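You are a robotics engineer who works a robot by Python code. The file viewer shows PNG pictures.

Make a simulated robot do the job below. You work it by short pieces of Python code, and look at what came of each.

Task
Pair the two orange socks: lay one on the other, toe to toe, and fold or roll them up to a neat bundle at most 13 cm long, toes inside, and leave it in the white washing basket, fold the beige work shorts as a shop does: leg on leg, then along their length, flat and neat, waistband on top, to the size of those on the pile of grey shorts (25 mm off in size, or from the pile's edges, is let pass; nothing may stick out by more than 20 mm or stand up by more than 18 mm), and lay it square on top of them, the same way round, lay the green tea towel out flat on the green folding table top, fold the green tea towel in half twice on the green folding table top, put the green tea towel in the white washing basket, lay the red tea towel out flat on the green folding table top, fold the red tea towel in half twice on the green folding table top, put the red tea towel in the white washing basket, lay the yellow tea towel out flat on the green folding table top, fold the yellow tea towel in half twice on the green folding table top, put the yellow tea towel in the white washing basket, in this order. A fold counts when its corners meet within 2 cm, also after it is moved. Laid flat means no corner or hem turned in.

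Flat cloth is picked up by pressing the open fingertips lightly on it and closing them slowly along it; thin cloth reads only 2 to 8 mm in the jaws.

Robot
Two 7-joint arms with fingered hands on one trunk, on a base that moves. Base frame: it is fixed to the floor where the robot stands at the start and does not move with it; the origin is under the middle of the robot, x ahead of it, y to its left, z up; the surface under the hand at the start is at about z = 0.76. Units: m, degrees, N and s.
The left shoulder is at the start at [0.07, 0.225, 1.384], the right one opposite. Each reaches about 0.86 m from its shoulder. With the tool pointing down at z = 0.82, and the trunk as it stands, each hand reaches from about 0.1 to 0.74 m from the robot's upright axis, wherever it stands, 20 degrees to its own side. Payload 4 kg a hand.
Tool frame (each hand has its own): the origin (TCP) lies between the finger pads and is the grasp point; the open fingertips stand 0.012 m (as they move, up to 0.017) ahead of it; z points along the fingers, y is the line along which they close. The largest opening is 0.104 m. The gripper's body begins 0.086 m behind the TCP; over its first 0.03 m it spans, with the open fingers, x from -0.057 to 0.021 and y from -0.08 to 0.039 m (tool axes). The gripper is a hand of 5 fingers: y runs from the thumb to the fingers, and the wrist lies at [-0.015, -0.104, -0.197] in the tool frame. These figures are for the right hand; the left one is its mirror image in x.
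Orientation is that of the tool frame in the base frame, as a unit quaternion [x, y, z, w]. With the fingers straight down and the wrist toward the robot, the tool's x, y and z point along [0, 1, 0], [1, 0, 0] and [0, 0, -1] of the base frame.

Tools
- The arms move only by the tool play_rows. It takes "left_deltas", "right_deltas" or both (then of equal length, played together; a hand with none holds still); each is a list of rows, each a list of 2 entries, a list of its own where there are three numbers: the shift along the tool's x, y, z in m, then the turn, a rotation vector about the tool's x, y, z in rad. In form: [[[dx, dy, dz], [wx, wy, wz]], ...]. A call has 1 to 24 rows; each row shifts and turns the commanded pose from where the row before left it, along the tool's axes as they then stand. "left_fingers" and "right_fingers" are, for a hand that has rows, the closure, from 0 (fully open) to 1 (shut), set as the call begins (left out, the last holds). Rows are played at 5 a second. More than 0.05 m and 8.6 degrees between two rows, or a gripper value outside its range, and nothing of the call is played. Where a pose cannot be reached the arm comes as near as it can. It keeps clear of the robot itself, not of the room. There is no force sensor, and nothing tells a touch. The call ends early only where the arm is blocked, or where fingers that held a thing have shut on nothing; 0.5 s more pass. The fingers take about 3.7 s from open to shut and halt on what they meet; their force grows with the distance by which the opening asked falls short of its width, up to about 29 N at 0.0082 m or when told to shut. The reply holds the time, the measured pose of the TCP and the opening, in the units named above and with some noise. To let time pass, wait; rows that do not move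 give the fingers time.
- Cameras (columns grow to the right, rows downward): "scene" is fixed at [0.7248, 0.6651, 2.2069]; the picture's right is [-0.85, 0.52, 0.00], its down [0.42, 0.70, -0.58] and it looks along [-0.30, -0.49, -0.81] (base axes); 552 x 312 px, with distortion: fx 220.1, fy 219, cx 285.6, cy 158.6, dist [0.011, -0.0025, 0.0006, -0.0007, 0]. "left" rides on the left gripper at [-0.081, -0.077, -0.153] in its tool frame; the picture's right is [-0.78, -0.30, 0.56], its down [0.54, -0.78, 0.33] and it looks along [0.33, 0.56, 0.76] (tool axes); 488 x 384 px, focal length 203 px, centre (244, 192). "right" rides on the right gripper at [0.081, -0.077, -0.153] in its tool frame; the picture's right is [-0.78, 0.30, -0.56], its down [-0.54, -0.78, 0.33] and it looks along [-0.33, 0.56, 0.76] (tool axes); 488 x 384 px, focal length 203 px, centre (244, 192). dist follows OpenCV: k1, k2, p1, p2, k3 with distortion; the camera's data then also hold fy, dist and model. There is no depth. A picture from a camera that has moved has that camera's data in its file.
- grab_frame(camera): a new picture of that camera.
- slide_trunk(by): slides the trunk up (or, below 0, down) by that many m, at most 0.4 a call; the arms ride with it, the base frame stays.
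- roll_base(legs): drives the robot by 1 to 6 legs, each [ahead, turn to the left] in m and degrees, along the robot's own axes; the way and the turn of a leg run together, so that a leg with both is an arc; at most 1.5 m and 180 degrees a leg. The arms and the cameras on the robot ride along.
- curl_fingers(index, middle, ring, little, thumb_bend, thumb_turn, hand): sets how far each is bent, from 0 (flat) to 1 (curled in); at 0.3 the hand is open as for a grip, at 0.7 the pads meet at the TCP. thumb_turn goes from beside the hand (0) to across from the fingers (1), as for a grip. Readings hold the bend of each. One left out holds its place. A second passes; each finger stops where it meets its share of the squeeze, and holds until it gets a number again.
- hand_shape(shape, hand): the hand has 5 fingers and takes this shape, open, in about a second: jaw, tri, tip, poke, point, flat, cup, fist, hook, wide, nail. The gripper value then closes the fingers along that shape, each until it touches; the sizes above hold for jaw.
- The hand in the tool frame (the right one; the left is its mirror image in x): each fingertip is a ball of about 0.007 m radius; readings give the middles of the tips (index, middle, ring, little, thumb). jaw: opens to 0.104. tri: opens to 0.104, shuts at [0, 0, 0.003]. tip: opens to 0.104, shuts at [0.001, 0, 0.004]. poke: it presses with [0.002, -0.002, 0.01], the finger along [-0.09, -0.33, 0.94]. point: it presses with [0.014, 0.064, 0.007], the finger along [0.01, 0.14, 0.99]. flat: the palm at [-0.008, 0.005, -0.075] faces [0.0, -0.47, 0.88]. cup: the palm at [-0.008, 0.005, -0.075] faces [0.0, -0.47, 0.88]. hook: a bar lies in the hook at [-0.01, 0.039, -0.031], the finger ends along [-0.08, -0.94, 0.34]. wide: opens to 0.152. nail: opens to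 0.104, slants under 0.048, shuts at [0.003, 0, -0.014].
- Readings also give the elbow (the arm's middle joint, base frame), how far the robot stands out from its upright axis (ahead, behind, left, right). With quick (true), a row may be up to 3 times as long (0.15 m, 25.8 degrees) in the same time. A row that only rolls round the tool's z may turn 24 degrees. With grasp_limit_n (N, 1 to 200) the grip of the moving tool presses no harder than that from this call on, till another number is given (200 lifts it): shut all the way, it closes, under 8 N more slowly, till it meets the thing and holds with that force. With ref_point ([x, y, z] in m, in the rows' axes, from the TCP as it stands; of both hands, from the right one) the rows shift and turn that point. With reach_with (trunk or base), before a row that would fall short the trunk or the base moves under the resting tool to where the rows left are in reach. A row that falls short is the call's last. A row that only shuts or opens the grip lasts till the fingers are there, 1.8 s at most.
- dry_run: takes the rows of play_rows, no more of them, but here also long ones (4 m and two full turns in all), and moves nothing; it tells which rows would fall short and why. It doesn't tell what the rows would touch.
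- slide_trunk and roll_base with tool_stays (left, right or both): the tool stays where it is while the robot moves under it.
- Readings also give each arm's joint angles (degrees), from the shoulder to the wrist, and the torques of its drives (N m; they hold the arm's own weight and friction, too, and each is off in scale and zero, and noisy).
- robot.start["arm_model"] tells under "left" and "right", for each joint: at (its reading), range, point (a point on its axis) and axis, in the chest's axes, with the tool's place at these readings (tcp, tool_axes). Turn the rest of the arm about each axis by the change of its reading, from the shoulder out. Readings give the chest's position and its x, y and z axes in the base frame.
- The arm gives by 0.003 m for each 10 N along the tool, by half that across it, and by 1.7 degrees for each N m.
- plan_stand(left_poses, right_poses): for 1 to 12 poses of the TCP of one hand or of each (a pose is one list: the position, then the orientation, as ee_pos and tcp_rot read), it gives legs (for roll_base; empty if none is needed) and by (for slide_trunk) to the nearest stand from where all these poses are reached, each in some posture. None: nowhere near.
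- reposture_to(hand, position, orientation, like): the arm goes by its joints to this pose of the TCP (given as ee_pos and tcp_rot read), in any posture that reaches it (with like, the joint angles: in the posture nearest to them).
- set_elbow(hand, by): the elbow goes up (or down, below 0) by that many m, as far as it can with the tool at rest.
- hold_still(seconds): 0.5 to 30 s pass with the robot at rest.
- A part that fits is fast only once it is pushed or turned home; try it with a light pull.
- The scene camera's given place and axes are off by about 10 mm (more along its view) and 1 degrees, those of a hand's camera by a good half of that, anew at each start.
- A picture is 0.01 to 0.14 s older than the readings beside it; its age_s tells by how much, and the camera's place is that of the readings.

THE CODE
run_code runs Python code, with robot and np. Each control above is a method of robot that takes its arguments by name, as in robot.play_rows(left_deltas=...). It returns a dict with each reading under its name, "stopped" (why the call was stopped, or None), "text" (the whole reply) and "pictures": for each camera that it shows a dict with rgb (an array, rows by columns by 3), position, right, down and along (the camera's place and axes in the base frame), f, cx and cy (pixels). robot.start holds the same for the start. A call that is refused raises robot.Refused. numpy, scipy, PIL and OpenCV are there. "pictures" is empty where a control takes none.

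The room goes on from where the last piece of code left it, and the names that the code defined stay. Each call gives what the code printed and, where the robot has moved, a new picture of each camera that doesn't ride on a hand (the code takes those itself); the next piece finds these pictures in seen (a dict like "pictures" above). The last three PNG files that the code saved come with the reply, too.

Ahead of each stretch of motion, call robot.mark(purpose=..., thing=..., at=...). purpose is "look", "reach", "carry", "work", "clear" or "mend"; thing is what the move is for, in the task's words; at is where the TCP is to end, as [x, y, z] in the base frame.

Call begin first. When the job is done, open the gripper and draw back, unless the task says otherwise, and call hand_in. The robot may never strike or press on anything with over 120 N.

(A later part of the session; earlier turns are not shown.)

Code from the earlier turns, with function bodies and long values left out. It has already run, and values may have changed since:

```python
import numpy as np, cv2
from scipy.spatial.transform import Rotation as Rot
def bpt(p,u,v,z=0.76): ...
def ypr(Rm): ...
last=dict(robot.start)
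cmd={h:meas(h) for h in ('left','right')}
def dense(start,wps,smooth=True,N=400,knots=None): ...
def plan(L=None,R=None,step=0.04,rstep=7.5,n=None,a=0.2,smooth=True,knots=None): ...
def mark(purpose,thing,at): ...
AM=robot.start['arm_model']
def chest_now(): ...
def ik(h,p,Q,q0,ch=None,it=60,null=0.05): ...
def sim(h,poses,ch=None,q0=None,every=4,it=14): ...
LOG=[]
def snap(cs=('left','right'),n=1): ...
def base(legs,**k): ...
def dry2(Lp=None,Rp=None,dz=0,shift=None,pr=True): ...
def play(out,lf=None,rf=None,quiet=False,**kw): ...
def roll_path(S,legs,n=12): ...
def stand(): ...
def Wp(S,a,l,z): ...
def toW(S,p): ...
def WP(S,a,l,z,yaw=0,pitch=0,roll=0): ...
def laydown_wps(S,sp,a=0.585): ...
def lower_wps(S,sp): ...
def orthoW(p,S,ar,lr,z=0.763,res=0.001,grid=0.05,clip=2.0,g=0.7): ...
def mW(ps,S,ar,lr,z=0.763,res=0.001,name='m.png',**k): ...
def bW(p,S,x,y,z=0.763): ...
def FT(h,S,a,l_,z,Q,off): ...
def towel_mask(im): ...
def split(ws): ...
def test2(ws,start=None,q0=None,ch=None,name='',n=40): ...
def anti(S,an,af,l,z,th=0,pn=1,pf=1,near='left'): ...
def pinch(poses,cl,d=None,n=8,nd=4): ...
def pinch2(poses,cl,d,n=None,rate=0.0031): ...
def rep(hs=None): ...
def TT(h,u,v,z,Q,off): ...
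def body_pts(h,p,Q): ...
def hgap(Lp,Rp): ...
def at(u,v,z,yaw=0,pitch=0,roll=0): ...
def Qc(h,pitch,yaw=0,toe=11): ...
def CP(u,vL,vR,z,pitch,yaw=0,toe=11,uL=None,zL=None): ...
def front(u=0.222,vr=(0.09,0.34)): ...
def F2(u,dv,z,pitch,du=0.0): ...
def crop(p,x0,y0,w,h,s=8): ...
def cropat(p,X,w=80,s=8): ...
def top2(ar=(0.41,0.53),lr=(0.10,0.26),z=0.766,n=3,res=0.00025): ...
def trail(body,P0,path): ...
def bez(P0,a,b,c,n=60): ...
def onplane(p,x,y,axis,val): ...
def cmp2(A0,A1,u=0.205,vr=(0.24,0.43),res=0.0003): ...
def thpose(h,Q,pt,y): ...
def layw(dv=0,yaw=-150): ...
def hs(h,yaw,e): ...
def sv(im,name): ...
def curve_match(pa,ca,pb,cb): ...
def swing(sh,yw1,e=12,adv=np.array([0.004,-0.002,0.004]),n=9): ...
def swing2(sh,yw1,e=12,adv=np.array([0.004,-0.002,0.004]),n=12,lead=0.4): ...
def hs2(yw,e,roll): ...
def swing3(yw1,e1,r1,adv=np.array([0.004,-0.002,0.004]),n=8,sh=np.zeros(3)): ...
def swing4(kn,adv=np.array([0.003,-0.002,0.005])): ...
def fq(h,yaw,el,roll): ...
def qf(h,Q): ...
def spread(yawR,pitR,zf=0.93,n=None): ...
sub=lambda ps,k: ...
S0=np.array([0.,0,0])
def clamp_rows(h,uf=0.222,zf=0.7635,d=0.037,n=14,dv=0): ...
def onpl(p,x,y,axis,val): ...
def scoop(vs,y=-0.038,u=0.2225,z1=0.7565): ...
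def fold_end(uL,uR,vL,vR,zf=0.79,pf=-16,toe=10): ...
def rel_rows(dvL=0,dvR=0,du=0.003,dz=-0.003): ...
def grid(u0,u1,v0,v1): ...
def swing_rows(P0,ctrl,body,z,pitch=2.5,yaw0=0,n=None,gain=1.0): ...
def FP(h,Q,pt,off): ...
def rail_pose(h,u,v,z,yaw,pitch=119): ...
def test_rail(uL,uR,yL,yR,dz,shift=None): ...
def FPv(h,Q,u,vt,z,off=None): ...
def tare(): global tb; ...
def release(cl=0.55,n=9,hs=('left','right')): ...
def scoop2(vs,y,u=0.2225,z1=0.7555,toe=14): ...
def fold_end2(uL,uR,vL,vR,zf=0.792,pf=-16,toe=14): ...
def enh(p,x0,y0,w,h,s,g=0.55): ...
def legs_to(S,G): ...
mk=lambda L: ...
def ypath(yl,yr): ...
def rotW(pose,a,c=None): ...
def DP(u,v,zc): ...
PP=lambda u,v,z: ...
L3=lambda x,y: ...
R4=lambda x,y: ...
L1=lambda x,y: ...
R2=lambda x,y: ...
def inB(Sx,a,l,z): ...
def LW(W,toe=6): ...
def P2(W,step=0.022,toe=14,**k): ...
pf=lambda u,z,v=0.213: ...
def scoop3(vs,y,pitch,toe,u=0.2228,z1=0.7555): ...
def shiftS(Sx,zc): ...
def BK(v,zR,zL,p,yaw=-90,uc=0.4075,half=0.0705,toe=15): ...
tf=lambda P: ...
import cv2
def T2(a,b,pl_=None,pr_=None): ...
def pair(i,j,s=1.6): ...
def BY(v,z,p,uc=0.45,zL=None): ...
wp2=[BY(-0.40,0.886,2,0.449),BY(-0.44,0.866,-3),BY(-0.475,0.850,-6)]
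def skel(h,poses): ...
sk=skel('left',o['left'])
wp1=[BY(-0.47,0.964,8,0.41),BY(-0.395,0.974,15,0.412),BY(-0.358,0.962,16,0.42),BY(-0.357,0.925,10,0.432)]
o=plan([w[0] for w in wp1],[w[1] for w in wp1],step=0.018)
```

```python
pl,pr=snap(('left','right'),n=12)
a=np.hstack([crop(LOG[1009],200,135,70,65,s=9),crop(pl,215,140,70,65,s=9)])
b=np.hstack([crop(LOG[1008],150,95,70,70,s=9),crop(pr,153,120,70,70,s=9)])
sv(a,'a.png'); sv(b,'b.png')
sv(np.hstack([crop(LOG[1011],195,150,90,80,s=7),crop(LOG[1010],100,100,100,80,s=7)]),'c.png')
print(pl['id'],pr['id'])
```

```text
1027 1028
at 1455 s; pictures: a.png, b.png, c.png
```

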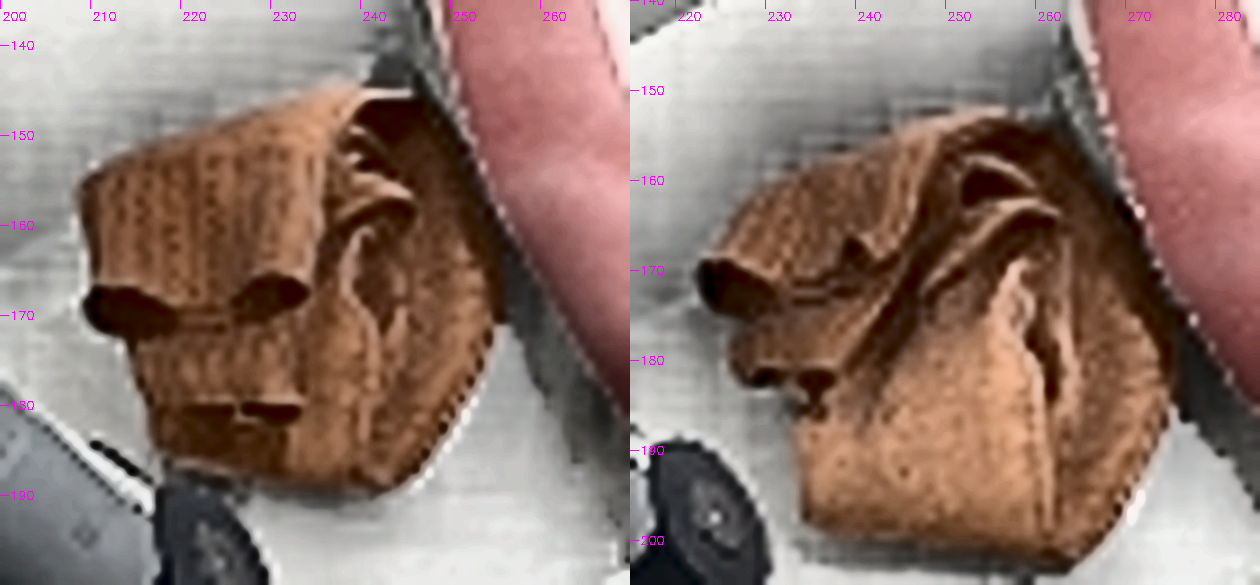

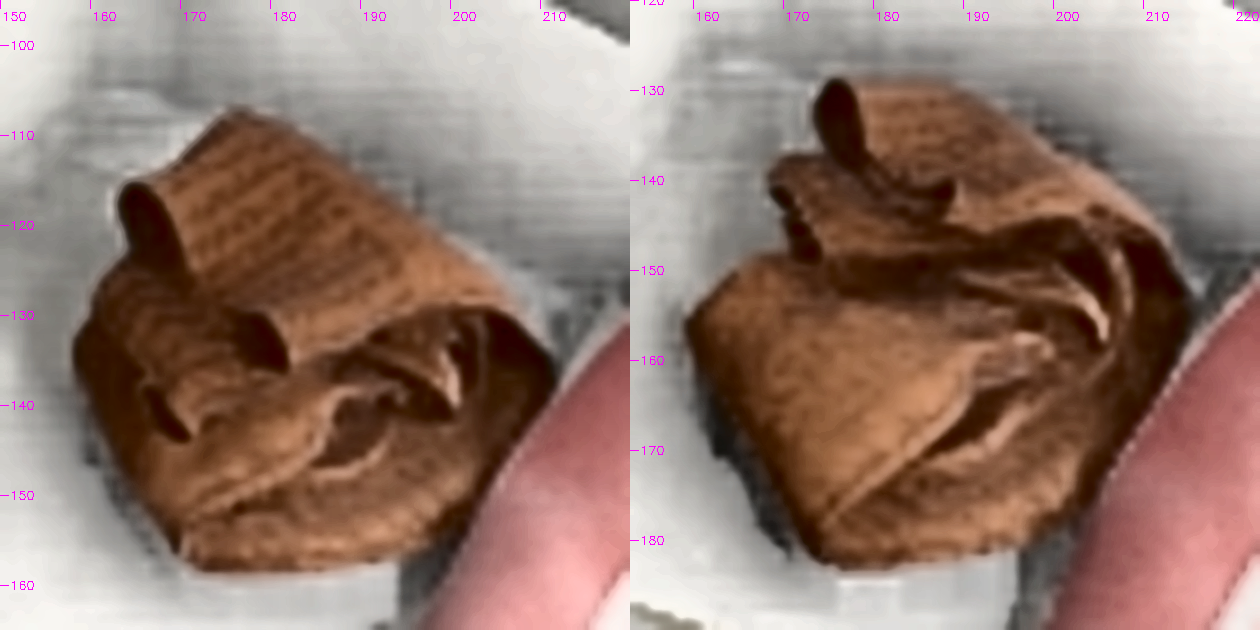

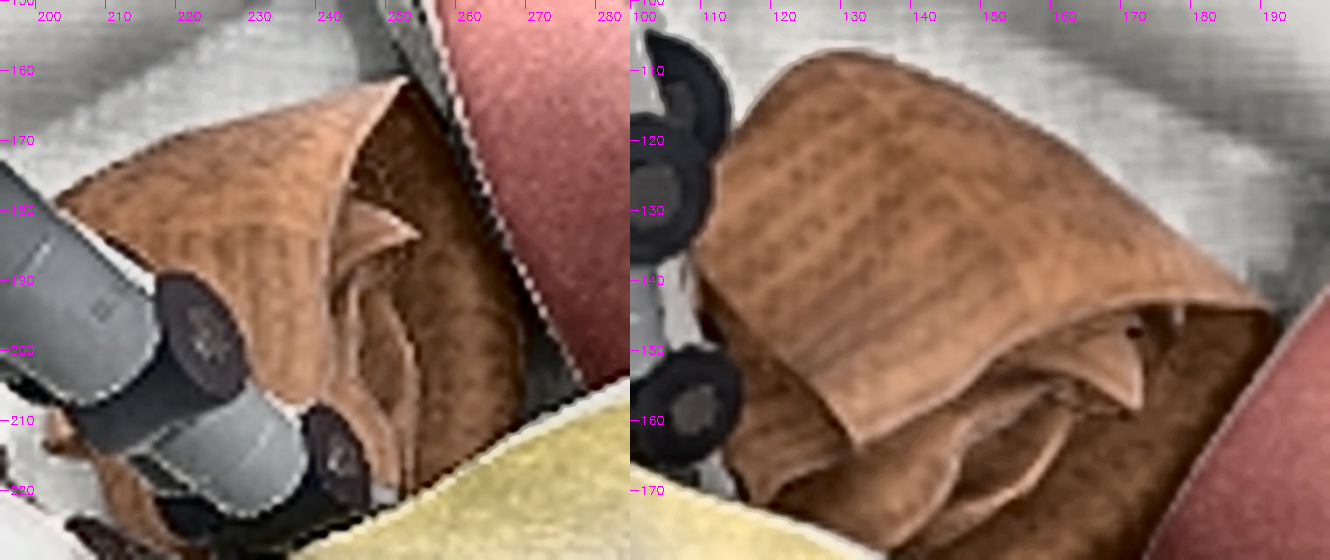

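```python
for name,a,b in [('near tip',(262.5,202.5),(173.5,180)),('near left corner',(234.5,197.5),(159.5,155.5)),('top cuff L',(224.5,171),(175.5,132)),('top cuff R',(240,167.5),(188,141)),('low cuff L',(229,182),(170,141)),('low cuff R',(235.5,183),(172.5,147)),('far apex',(254,154),(205,144)),('inner 1',(262,164),(205.5,157)),('heel right',(275.5,182),(203,174))]:
    print(name,T2(a,b))
print('before')
for name,a,b in [('near tip',(241,188.5),(170,156.5)),('top cuff L',(212,169),(166,118)),('top cuff R',(231,167.5),(180,133.5)),('far apex',(243,146),(204,129.5)),('inner 1',(245.5,158),(200,140))]:
    print(name,T2(a,b,LOG[1009],LOG[1008]))
mW([LOG[1009],LOG[1008],pl,pr],S0,(0.42,0.57),(-0.67,-0.47),z=0.795,res=0.0005)
```

```text
near tip (array([ 0.4911, -0.5309,  0.7416]), array([0., 0.]))
near left corner (array([ 0.5433, -0.5693,  0.7501]), array([0.0011, 0.0011]))
top cuff L (array([ 0.5398, -0.6243,  0.7838]), array([0.0024, 0.0024]))
top cuff R (array([ 0.503 , -0.6049,  0.7907]), array([0.0005, 0.0005]))
low cuff L (array([ 0.5427, -0.61  ,  0.7632]), array([0.0004, 0.0004]))
low cuff R (array([ 0.5273, -0.5898,  0.7694]), array([0.0007, 0.0007]))
far apex (array([ 0.4632, -0.5823,  0.8227]), array([0.001, 0.001]))
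inner 1 (array([ 0.4572, -0.6056,  0.7715]), array([0.0003, 0.0003]))
heel right (array([ 0.4469, -0.577 ,  0.7398]), array([0.0059, 0.0059]))
before
near tip (array([ 0.4959, -0.5296,  0.7411]), array([0.0024, 0.0024]))
top cuff L (array([ 0.5331, -0.5713,  0.7937]), array([0.0011, 0.0011]))
top cuff R (array([ 0.4939, -0.5568,  0.7859]), array([0.001, 0.001]))
far apex (array([ 0.4508, -0.5633,  0.8169]), array([0.0002, 0.0002]))
inner 1 (array([ 0.4605, -0.599 ,  0.7576]), array([0., 0.]))
at 1455 s; pictures: m.png
```

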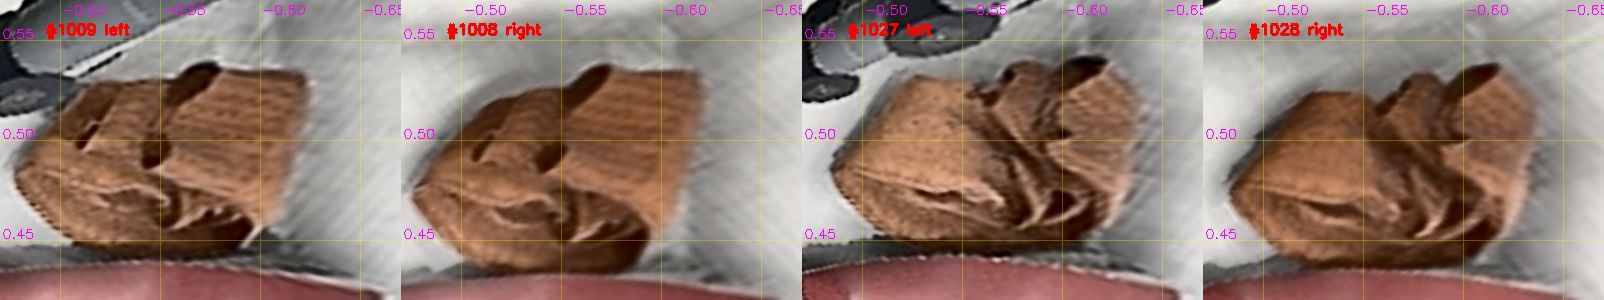

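```python
ids=[p['id'] for p in LOG if p['cam']!='scene' and p['id']<150]
print(len(ids))
def sheet(ids,cols=8,s=0.5):
    ims=[]
    for i in ids:
        im=cv2.resize(LOG[i]['rgb'],None,fx=s,fy=s,interpolation=cv2.INTER_AREA).copy(); cv2.putText(im,'%d %s'%(i,LOG[i]['cam'][0]),(4,16),0,0.55,(255,0,0),2); ims.append(im)
    while len(ims)%cols: ims.append(np.zeros_like(ims[0]))
    return np.vstack([np.hstack(ims[k:k+cols]) for k in range(0,len(ims),cols)])
sv(sheet(ids[:48]),'a.png'); sv(sheet(ids[48:96]),'b.png')
```

```text
134
at 1455 s; pictures: a.png, b.png
```

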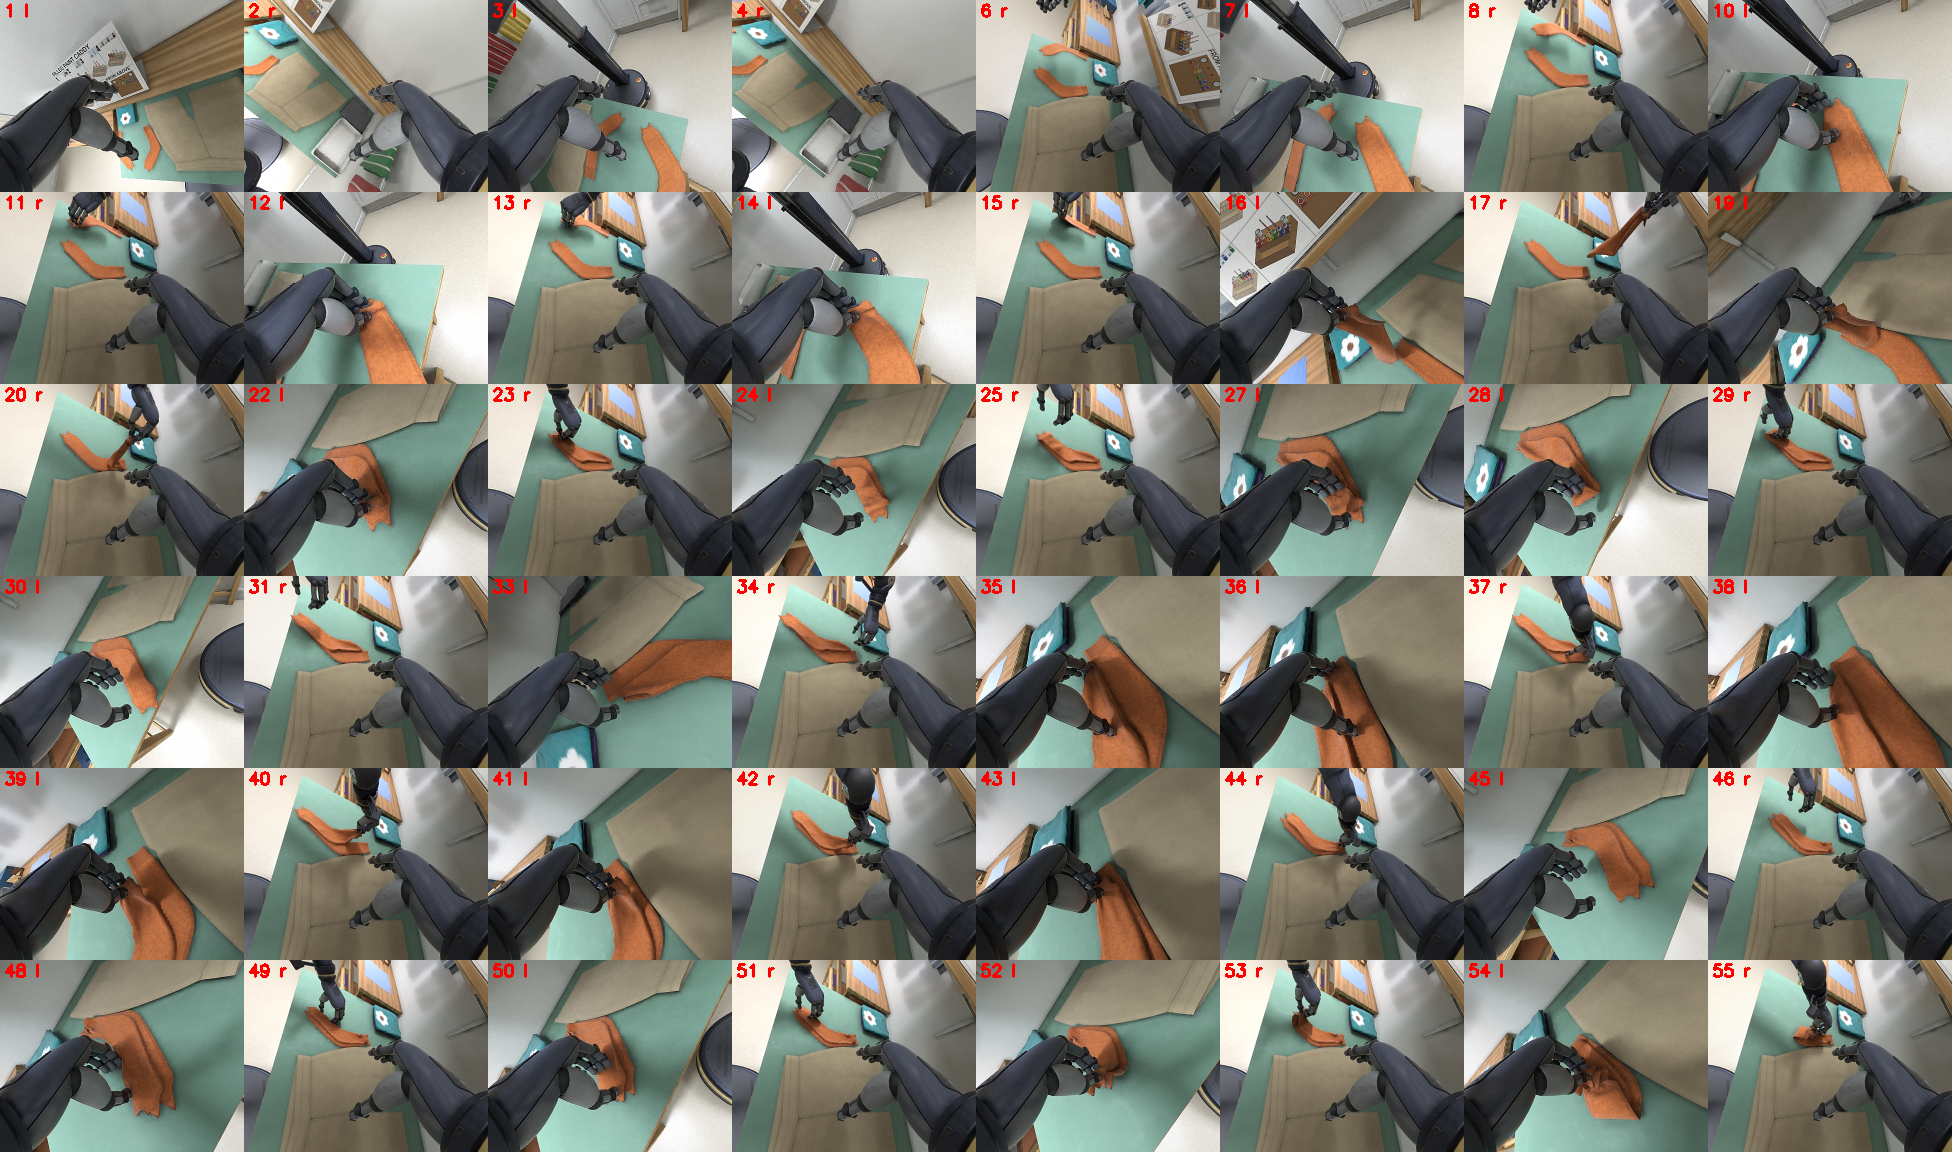

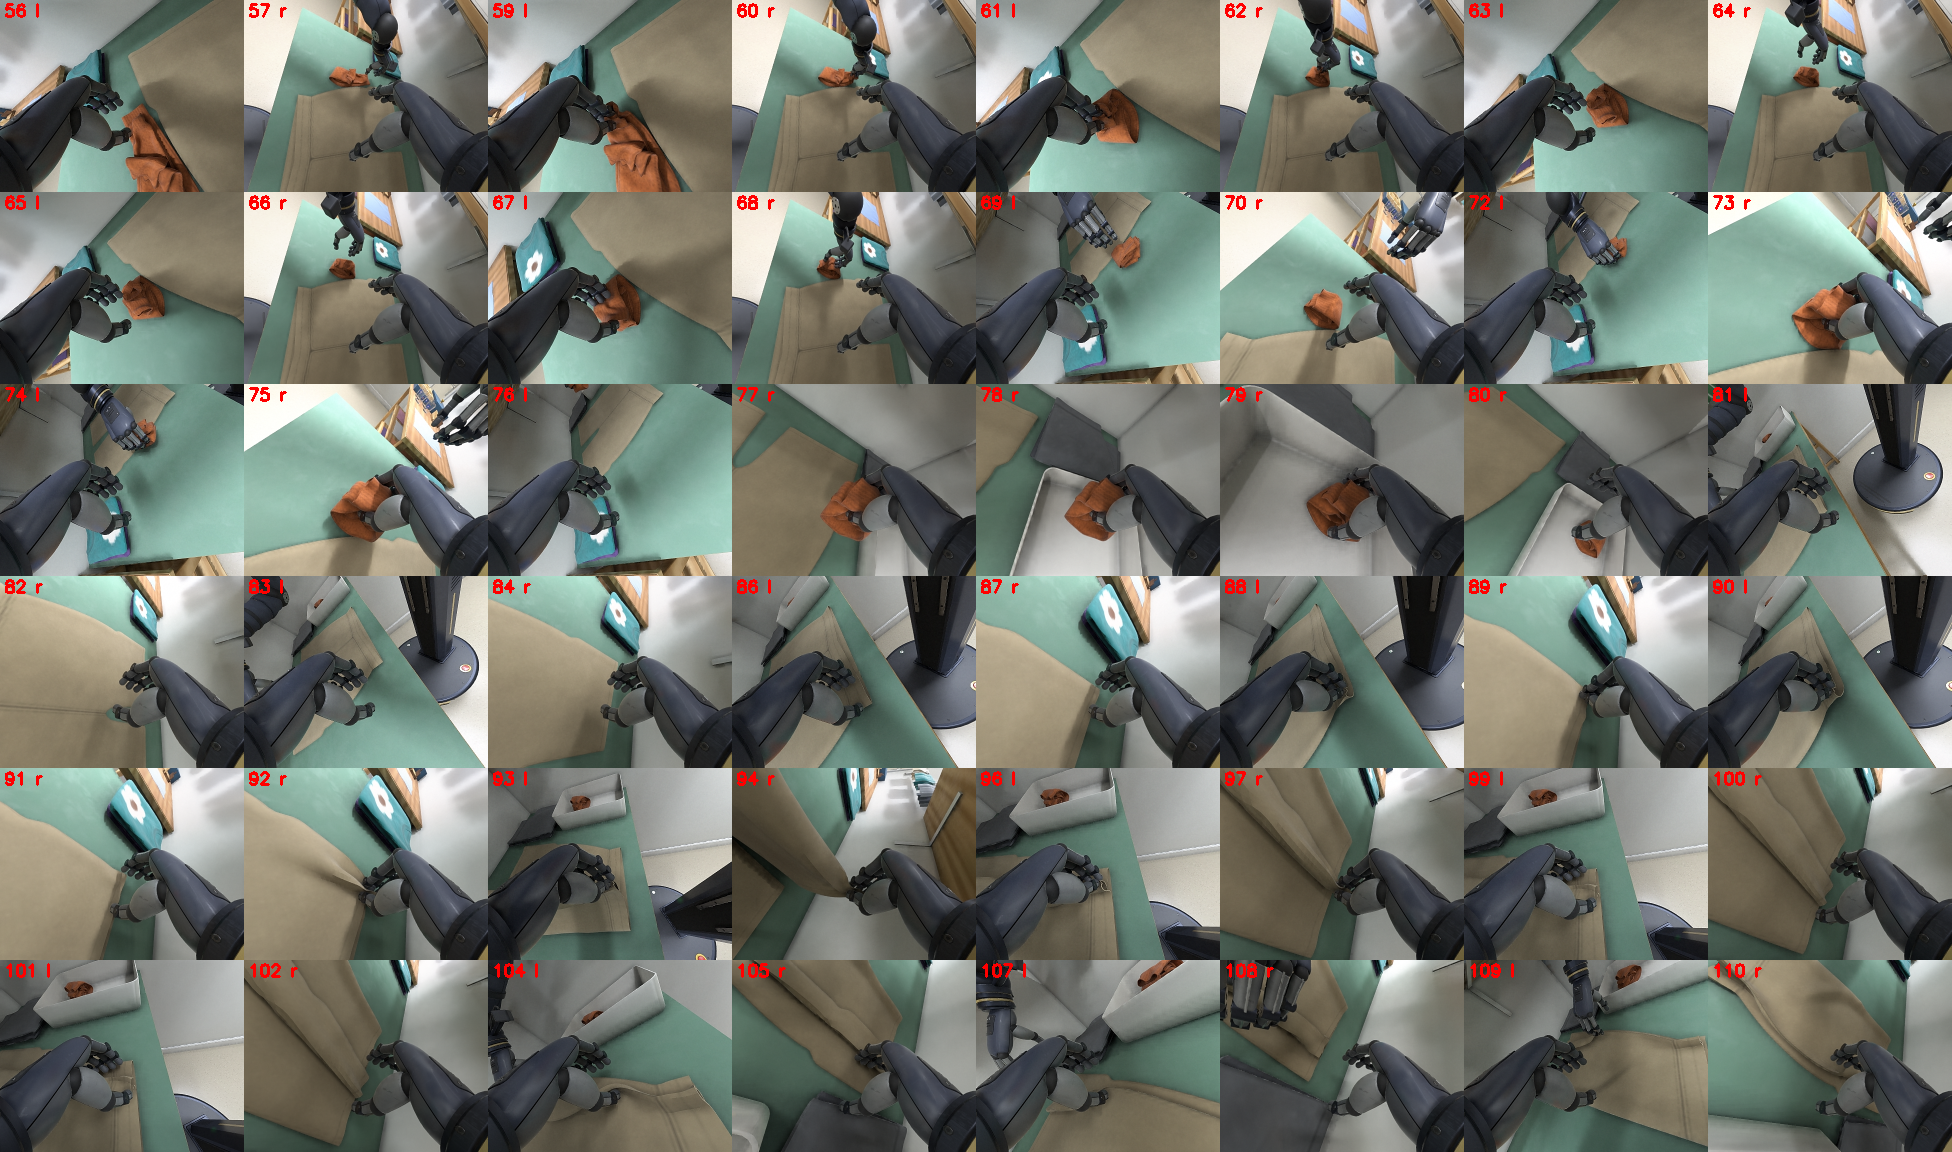

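```python
for p in LOG[985:1006]:
    if 'tool' in p: print(p['id'],p['cam'],p['tool'][0].round(4),ypr(p['tool'][1]).round(1),'tips',p['tips'][[0,1,4]].round(3).tolist())
sv(pair(995,996),'a.png'); sv(pair(997,998),'b.png'); sv(pair(999,1000),'c.png')
print({k:last[k] for k in last if 'stand' in k or 'trunk' in k or 'robot' in k})
```

```text
985 left [0.305  0.3714 0.7922] [  0.1 -16.2 -13.7] tips [[-0.007, 0.004, 0.004], [0.013, 0.001, 0.003], [-0.001, -0.01, 0.004]]
986 right [0.3179 0.2122 0.8366] [ -0.3 -16.   14. ] tips [[0.006, 0.029, 0.003], [-0.011, 0.032, 0.004], [-0.0, -0.031, 0.003]]
987 left [0.3169 0.369  0.8374] [  0.2 -16.1 -13.7] tips [[-0.006, 0.03, 0.003], [0.011, 0.031, 0.003], [0.0, -0.031, 0.004]]
988 right [0.279  0.2287 0.7886] [ -0.1 -18.8   8. ] tips [[0.006, 0.029, 0.003], [-0.011, 0.032, 0.004], [-0.0, -0.031, 0.003]]
989 left [0.2043 0.3753 0.8452] [  0.1  45.9 -13.7] tips [[-0.006, 0.04, 0.004], [0.011, 0.041, 0.004], [-0.0, -0.042, 0.003]]
990 right [0.2845 0.2311 0.7856] [ -0.2 -18.8   7.9] tips [[0.006, 0.029, 0.003], [-0.01, 0.03, 0.004], [-0.0, -0.031, 0.003]]
991 left [0.2043 0.3752 0.8453] [  0.1  45.9 -13.7] tips [[-0.006, 0.04, 0.004], [0.011, 0.041, 0.004], [-0.0, -0.042, 0.003]]
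992 right [0.2822 0.2318 0.8363] [ -0.2 -18.7   8. ] tips [[0.006, 0.029, 0.003], [-0.01, 0.031, 0.004], [-0.0, -0.031, 0.003]]
993 left [0.2043 0.3752 0.8453] [  0.1  45.9 -13.7] tips [[-0.006, 0.04, 0.004], [0.011, 0.041, 0.004], [-0.0, -0.042, 0.003]]
994 right [0.2613 0.2236 0.8581] [-0.2  9.7 12.2] tips [[0.006, 0.039, 0.004], [-0.011, 0.041, 0.005], [0.0, -0.041, 0.003]]
995 right [0.2052 0.2235 0.8452] [ 0.1 45.9 14.1] tips [[0.006, 0.039, 0.004], [-0.011, 0.041, 0.005], [0.0, -0.041, 0.003]]
996 left [0.2044 0.3751 0.8452] [  0.1  45.9 -13.7] tips [[-0.006, 0.04, 0.004], [0.011, 0.041, 0.004], [-0.0, -0.042, 0.003]]
997 right [0.2292 0.222  0.7991] [-0.3 77.8 15.4] tips [[0.005, 0.043, 0.004], [-0.011, 0.042, 0.004], [-0.0, -0.044, 0.003]]
998 left [0.2278 0.3623 0.7991] [ -0.6  77.8 -14.3] tips [[-0.006, 0.043, 0.004], [0.011, 0.043, 0.004], [0.0, -0.044, 0.002]]
999 right [0.2218 0.2229 0.7698] [-0.3 78.  15.3] tips [[0.007, 0.003, 0.004], [-0.011, 0.003, 0.006], [0.0, -0.012, 0.004]]
1000 left [0.2213 0.3616 0.7703] [ -0.   78.1 -14.9] tips [[-0.006, 0.002, 0.004], [0.006, 0.004, 0.004], [0.0, -0.011, 0.003]]
1002 right [0.3305 0.2232 0.9452] [ 0.2  6.  15.2] tips [[0.007, 0.003, 0.004], [-0.013, 0.002, 0.005], [-0.001, -0.012, 0.004]]
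1003 left [0.3296 0.3611 0.9452] [  0.2   6.  -14.8] tips [[-0.006, 0.002, 0.004], [0.006, 0.004, 0.004], [0.0, -0.011, 0.003]]
1005 right [ 0.3092 -0.2665  0.915 ] [-90.1   7.8  15. ] tips [[0.007, 0.003, 0.004], [-0.012, 0.002, 0.004], [-0.0, -0.012, 0.004]]
{'trunk travel left (down, up)': [-0.733, 0.207], 'robot x, y, heading': [0.0625, -0.0413, -76.4], 'stands out': [0.56, 0.27, 0.55, 0.31]}
at 1455 s; pictures: a.png, b.png, c.png
```

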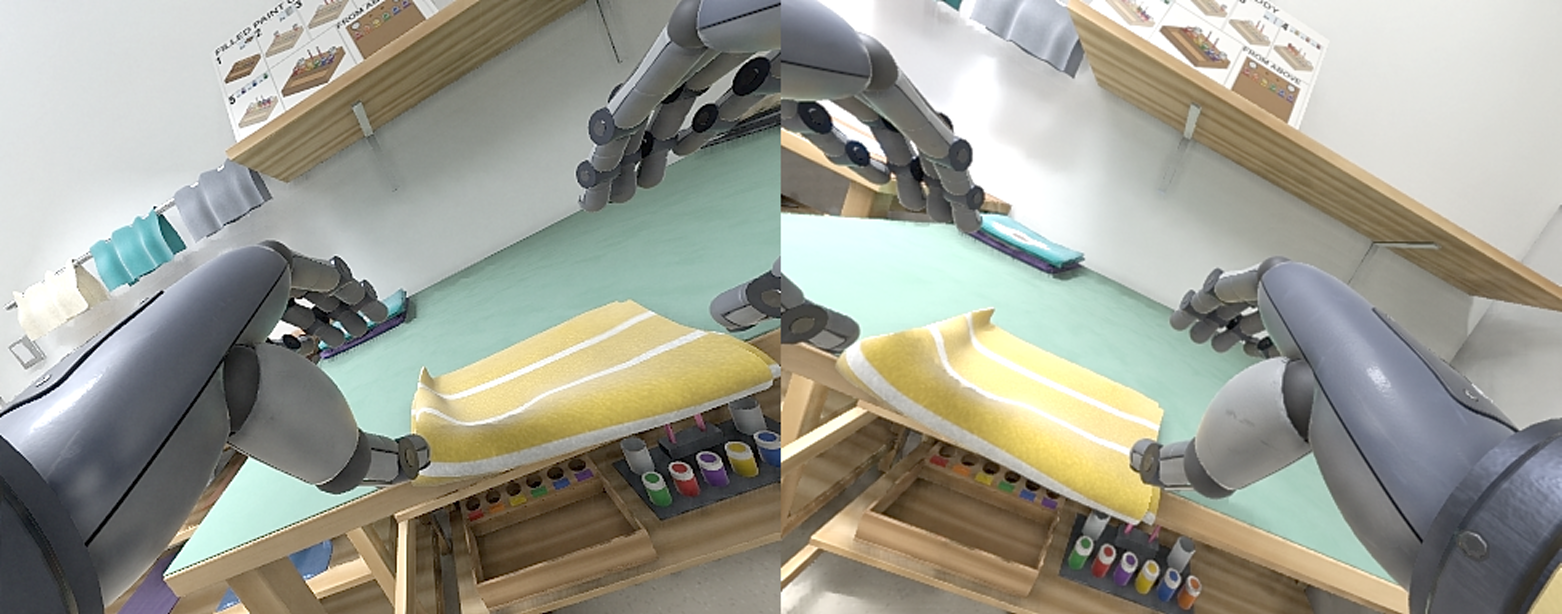

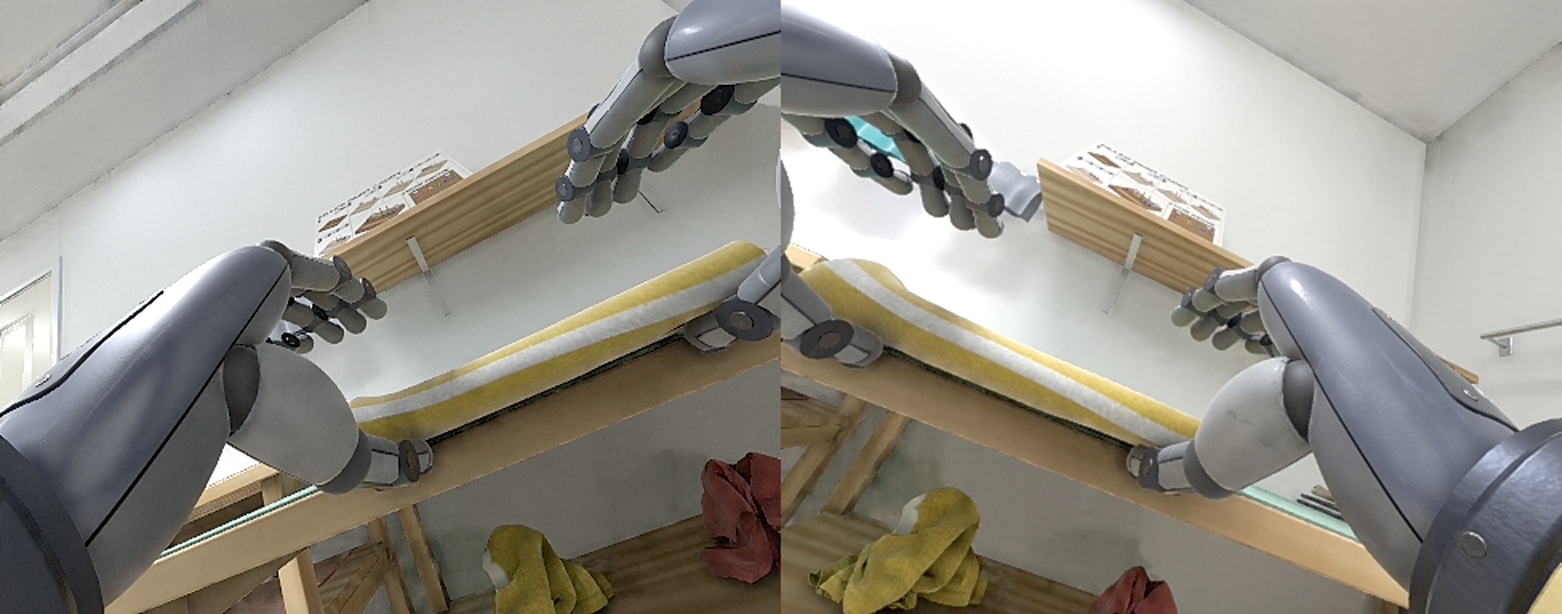

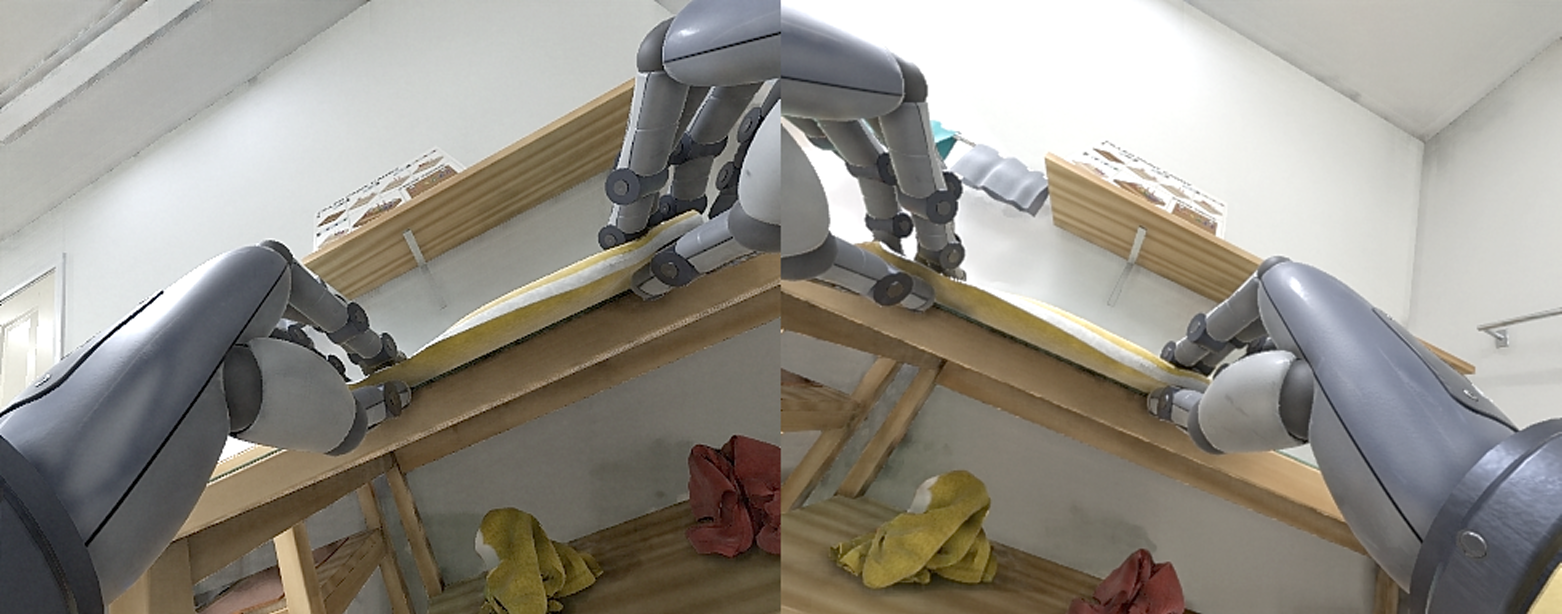

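```python
Sb=stand(); print(Sb, chest_now()[0])
def chest_at(G,z=None):
    c,C=chest_now(); a=np.radians(G[2]); 
    return (np.array([G[0],G[1],c[2] if z is None else z]),Rot.from_euler('z',G[2]-stand()[2],degrees=True).as_matrix()@C)
def moved(pose,ch):
    c,C=chest_now(); return (ch[1]@C.T@(pose[0]-c)+ch[0], ch[1]@C.T@pose[1])
def EY(u,z,p,vc,half=0.0695,toe=15): return CP(u,vc+half,vc-half,z,p,0,toe)
for arc in (0.33,0.40):
    G=roll_path(Sb,[[-arc,62]],60)[-1]; print('G',np.round(G,3))
    for zc in (1.238,1.15):
        ch=chest_at(G,zc); vc=G[1]+0.03
        wp=[EY(0.42,0.90,10,vc),EY(0.34,0.875,22,vc),EY(0.27,0.83,45,vc),EY(0.235,0.79,68,vc),EY(0.222,0.77,78,vc)]
        for k,h in enumerate(('left','right')):
            p0=moved(cmd[h],chest_at(G)); f,sl=dense(p0,[w[k] for w in wp],True); t=np.linspace(0,1,40)
            q=last[h+'_joint angles']; es=[]
            for p,Q in zip(f(t),sl(t).as_matrix()):
                q,err,pts=ik(h,p,Q,q,ch,it=14,null=0.15); es.append(err)
            print(arc,zc,h,np.round(p0[0],3),'max err %.3f'%max(es[3:]),q.round(0),'elb',pts[3].round(2),'wr',pts[5].round(2))
print([(j['range']) for j in robot.start['arm_model']['right']['joints']] if 'joints' in robot.start['arm_model']['right'] else robot.start['arm_model']['right'].keys())
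```

```text
[  0.0686  -0.0241 -62.0668] [ 0.0686 -0.0241  1.2387]
G [-0.201  0.138 -0.067]
0.33 1.238 left [0.297 0.364 0.925] max err 0.000 [-16.  -0. -11.  67.  -5.  64.   3.] elb [-0.21  0.36  0.92] wr [0.02 0.3  0.71]
0.33 1.238 right [0.231 0.241 0.925] max err 0.000 [  11.   18.  -82.   64. -112.  -85.  144.] elb [-0.06 -0.17  0.93] wr [0.02 0.03 0.71]
0.33 1.15 left [0.297 0.364 0.925] max err 0.000 [   6.   36.  -72.   93. -114.  -74.  137.] elb [-0.1   0.54  0.87] wr [0.02 0.3  0.71]
0.33 1.15 right [0.231 0.241 0.925] max err 0.000 [   8.   27.  -75.   89. -113.  -73.  131.] elb [-0.08 -0.22  0.85] wr [0.02 0.03 0.71]
G [-0.258  0.172 -0.067]
0.4 1.238 left [0.24  0.398 0.925] max err 0.000 [-8. -3. -8. 61. -8. 62.  6.] elb [-0.21  0.38  0.91] wr [0.02 0.34 0.71]
0.4 1.238 right [0.174 0.276 0.925] max err 0.000 [  17.   15.  -81.   57. -110.  -82.  149.] elb [-0.09 -0.12  0.93] wr [0.02 0.07 0.71]
0.4 1.15 left [0.24  0.398 0.925] max err 0.000 [  11.   33.  -69.   87. -112.  -69.  141.] elb [-0.13  0.56  0.87] wr [0.02 0.34 0.71]
0.4 1.15 right [0.174 0.276 0.925] max err 0.000 [  13.   25.  -72.   84. -110.  -70.  135.] elb [-0.11 -0.17  0.85] wr [0.02 0.07 0.71]
dict_keys(['at', 'range', 'point', 'axis', 'slides', 'tcp', 'tool_axes'])
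at 1455 s; pictures: none, as the robot has not moved
```

```python
S_BASKET=stand().copy()
mark('mend','yellow tea towel',[0.231,0.241,0.925])
r=base([[-0.34,62.0]])
pl,pr=snap(('left','right'),n=2)
sv(pair(pr['id'],pl['id']),'a.png')
Sb=stand(); print(Sb)
```

```text
left T [0.2904 0.369  0.9241] ypr [-28.3  10.  -15.1] err mm [0. 0. 0.] gap 0.0 elbow [-0.075  0.615  1.027] q [11.1, 49.2, -14.7, 112.2, 67.7, -57.0, -0.1]
right T [0.2251 0.2469 0.9243] ypr [-28.1  10.1  15. ] err mm [0. 0. 0.] gap 0.0 elbow [ 0.042 -0.031  0.967] q [32.5, -5.7, -72.2, 104.5, -21.4, -112.5, 93.4]
 t 1458.9 base [-0.166, 0.1902, -14.7] chest [-0.2084  0.1446  1.2387] stopped None
base T [-0.2078  0.1433] -0.3999999999999986
[-0.2084  0.1446 -0.2365]
at 1459 s; pictures: scene, a.png
```

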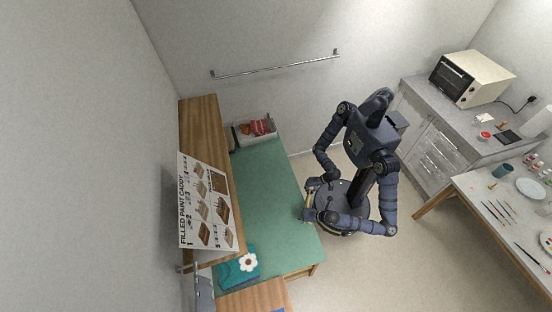

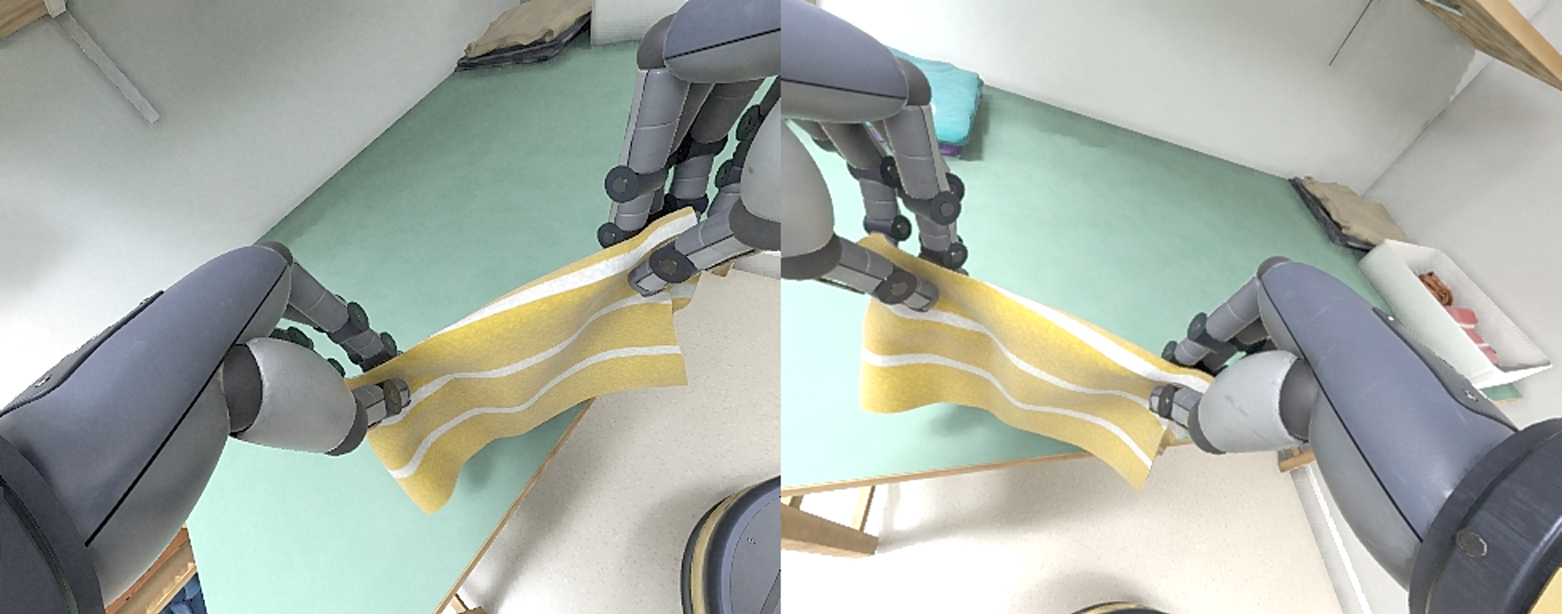

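```python
vc=0.17
wpA=[EY(0.37,0.925,14,0.23),EY(0.455,0.908,20,vc+0.01),EY(0.455,0.889,22,vc)]
wpA[0]=BK(0.23,0.925,0.925,14,yaw=-11,uc=0.37,half=0.0695)
wpB=[EY(0.42,0.881,25,vc),EY(0.365,0.873,32,vc),EY(0.31,0.852,43,vc),EY(0.265,0.818,56,vc)]
wpC=[EY(0.235,0.786,68,vc),EY(0.222,0.771,75,vc)]
wp=wpA+wpB+wpC
o=plan([w[0] for w in wp],[w[1] for w in wp],step=0.025)
print(len(o['left'])); dry2(o['left'],o['right'])
sim('left',o['left'],every=3); sim('right',o['right'],every=3)
print(AM['right']['range'])
# table edge in the present pictures
for p,pts in ((pr,[(50,300),(150,290)]),(pl,[(300,350),(360,262)])):
    print([bpt(p,x,y,0.7615).round(3) for x,y in pts])
mW([pl,pr],S0,(0.18,0.40),(0.0,0.55),z=0.7615,res=0.0008)
```

```text
40
   every row is in reach
0 [0.29 0.37 0.92] [-28.  10. -15.] err 0.000 [ 11.  49. -15. 112.  68. -57.   0.] elb [-0.07  0.62  1.03] wr [0.2  0.49 1.09]
3 [0.3  0.36 0.92] [-26.  11. -15.] err 0.000 [ 14.  48. -18. 112.  63. -56.   5.] elb [-0.06  0.61  1.02] wr [0.21 0.48 1.09]
6 [0.33 0.34 0.92] [-20.  12. -15.] err 0.000 [ 18.  43. -22. 110.  53. -56.  14.] elb [-0.04  0.59  1.01] wr [0.22 0.45 1.09]
9 [0.37 0.3  0.92] [-13.  14. -15.] err 0.000 [ 23.  34. -26. 106.  38. -57.  24.] elb [-0.01  0.55  0.99] wr [0.25 0.4  1.08]
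12 [0.43 0.27 0.92] [ -6.  17. -15.] err 0.000 [ 28.  25. -29.  98.  25. -55.  31.] elb [0.02 0.5  0.98] wr [0.28 0.35 1.07]
15 [0.46 0.25 0.9 ] [  0.  21. -15.] err 0.000 [ 28.  18. -31.  91.  10. -50.  38.] elb [0.03 0.46 0.97] wr [0.29 0.31 1.04]
18 [0.42 0.24 0.88] [  0.  25. -15.] err 0.000 [ 19.  19. -31.  98.   0. -45.  44.] elb [-0.02  0.47  0.95] wr [0.24 0.31 1.  ]
21 [0.36 0.24 0.87] [ -0.  32. -15.] err 0.000 [  7.  20. -30. 106. -13. -38.  49.] elb [-0.08  0.47  0.93] wr [0.18 0.31 0.98]
24 [0.32 0.24 0.86] [  0.  41. -15.] err 0.000 [ -8.  14. -24. 108. -33. -22.  55.] elb [-0.16  0.44  0.92] wr [0.12 0.31 0.93]
27 [0.28 0.24 0.83] [ -0.  50. -15.] err 0.000 [-20.  -3.  -8. 104. -52.   6.  55.] elb [-0.23  0.35  0.92] wr [0.07 0.31 0.87]
30 [0.25 0.24 0.81] [ -0.  60. -15.] err 0.000 [-23. -11.  -0.  94. -36.  29.  32.] elb [-0.25  0.31  0.93] wr [0.04 0.31 0.81]
33 [0.23 0.24 0.79] [ -0.  68. -15.] err 0.000 [-21.  -7.  -3.  82. -18.  45.  15.] elb [-0.24  0.33  0.93] wr [0.02 0.31 0.76]
36 [0.22 0.24 0.77] [ -0.  73. -15.] err 0.000 [-18.  -2.  -9.  73.  -7.  55.   6.] elb [-0.22  0.36  0.92] wr [0.02 0.31 0.73]
39 [0.22 0.24 0.77] [ -0.  75. -15.] err 0.000 [-17.   2. -15.  70.   1.  59.   1.] elb [-0.21  0.37  0.92] wr [0.01 0.31 0.72]
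0 [0.23 0.25 0.92] [-28.  10.  15.] err 0.000 [  29.   -7.  -69.  105.  -26. -111.   89.] elb [ 0.02 -0.02  0.96] wr [0.08 0.25 1.09]
3 [0.24 0.24 0.92] [-26.  11.  15.] err 0.000 [  21.   -8.  -60.  106.  -33. -103.   78.] elb [-0.01 -0.02  0.94] wr [0.09 0.24 1.09]
6 [0.27 0.21 0.92] [-22.  12.  15.] err 0.000 [ 20.  -6. -54. 107. -30. -95.  70.] elb [-0.02 -0.03  0.94] wr [0.12 0.2  1.09]
9 [0.32 0.18 0.92] [-15.  13.  15.] err 0.000 [ 24.   1. -48. 106. -20. -86.  65.] elb [ 0.01 -0.07  0.94] wr [0.17 0.16 1.08]
12 [0.38 0.15 0.92] [-9. 15. 15.] err 0.000 [ 30.   8. -46. 101.  -8. -76.  61.] elb [ 0.04 -0.11  0.96] wr [0.22 0.11 1.08]
15 [0.44 0.13 0.92] [-3. 18. 15.] err 0.000 [ 36.  13. -46.  91.   1. -60.  57.] elb [ 0.06 -0.14  0.99] wr [0.28 0.07 1.06]
18 [0.45 0.1  0.89] [ 0. 22. 15.] err 0.000 [ 35.  17. -47.  87.   1. -48.  56.] elb [ 0.05 -0.17  0.98] wr [0.29 0.03 1.02]
21 [0.39 0.1  0.88] [ 0. 29. 15.] err 0.000 [ 23.  20. -46.  99. -14. -47.  63.] elb [-0.01 -0.18  0.95] wr [0.21 0.03 0.99]
24 [0.34 0.1  0.86] [ 0. 37. 15.] err 0.000 [  8.  20. -44. 106. -37. -40.  72.] elb [-0.08 -0.18  0.93] wr [0.14 0.03 0.95]
27 [0.29 0.1  0.84] [ 0. 48. 15.] err 0.000 [ -6.  15. -37. 103. -76. -27.  95.] elb [-0.16 -0.16  0.92] wr [0.08 0.03 0.89]
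30 [0.26 0.1  0.81] [ 0. 58. 15.] err 0.000 [  -3.   22.  -51.   93. -105.  -44.  128.] elb [-0.14 -0.19  0.93] wr [0.05 0.03 0.82]
33 [0.24 0.1  0.79] [ 0. 67. 15.] err 0.000 [   5.   23.  -69.   80. -110.  -65.  139.] elb [-0.1  -0.19  0.93] wr [0.02 0.03 0.76]
36 [0.23 0.1  0.77] [-0. 73. 15.] err 0.000 [  10.   21.  -79.   71. -110.  -77.  142.] elb [-0.08 -0.18  0.93] wr [0.02 0.03 0.73]
39 [0.22 0.1  0.77] [ 0. 75. 15.] err 0.000 [  12.   20.  -83.   67. -109.  -82.  143.] elb [-0.07 -0.18  0.93] wr [0.01 0.03 0.72]
[[-66.0, 170.0], [-23.0, 147.0], [-147.0, 147.0], [2.0, 144.0], [-164.0, 164.0], [-115.0, 115.0], [-172.0, 172.0]]
[array([0.231, 0.417, 0.762]), array([0.228, 0.315, 0.762])]
[array([0.232, 0.414, 0.762]), array([0.234, 0.282, 0.762])]
at 1460 s; pictures: scene, m.png
```

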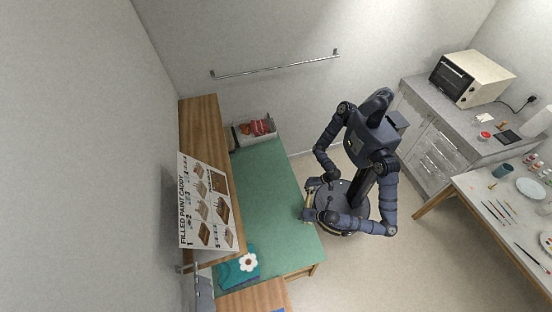

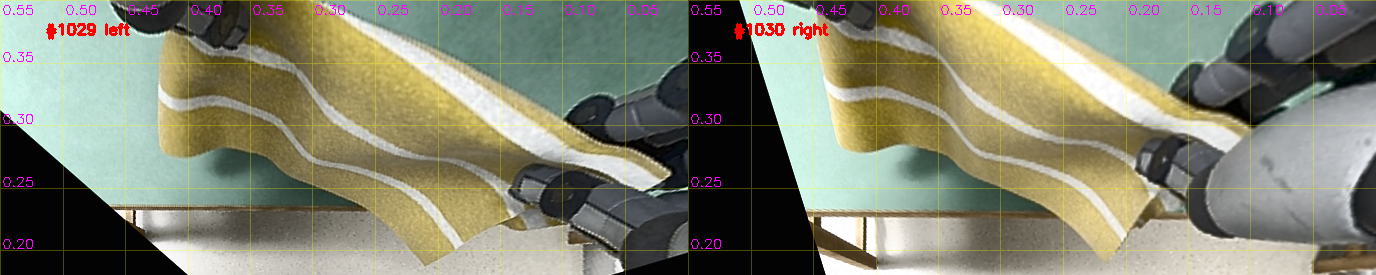

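```python
wp=wpA+wpB[:3]
o=plan([w[0] for w in wp],[w[1] for w in wp],step=0.025)
if dry2(o['left'],o['right']):
    mark('mend','yellow tea towel',wp[-1][1][0])
    play(o)
    pl,pr=snap(('left','right'),n=4)
    sv(pair(pr['id'],pl['id'],2),'a.png')
```

```text
every row is in reach
left T [0.3102 0.2392 0.8515] ypr [  0.2  42.9 -15.1] err mm [ 0.2 -0.3 -0.5] gap 0.0 elbow [-0.188  0.402  0.914] q [-12.3, 6.8, -17.1, 108.1, -24.1, -14.9, 38.3]
right T [0.31   0.1005 0.8516] ypr [ 0.2 42.9 14.9] err mm [-0.  -0.  -0.4] gap 0.0 elbow [-0.046 -0.233  0.96 ] q [16.9, 30.3, -64.2, 105.3, -53.8, -49.8, 99.2]
 t 1466.6 base [-0.166, 0.1902, -14.7] chest [-0.208   0.144   1.2384] stopped None
at 1467 s; pictures: scene, a.png
```

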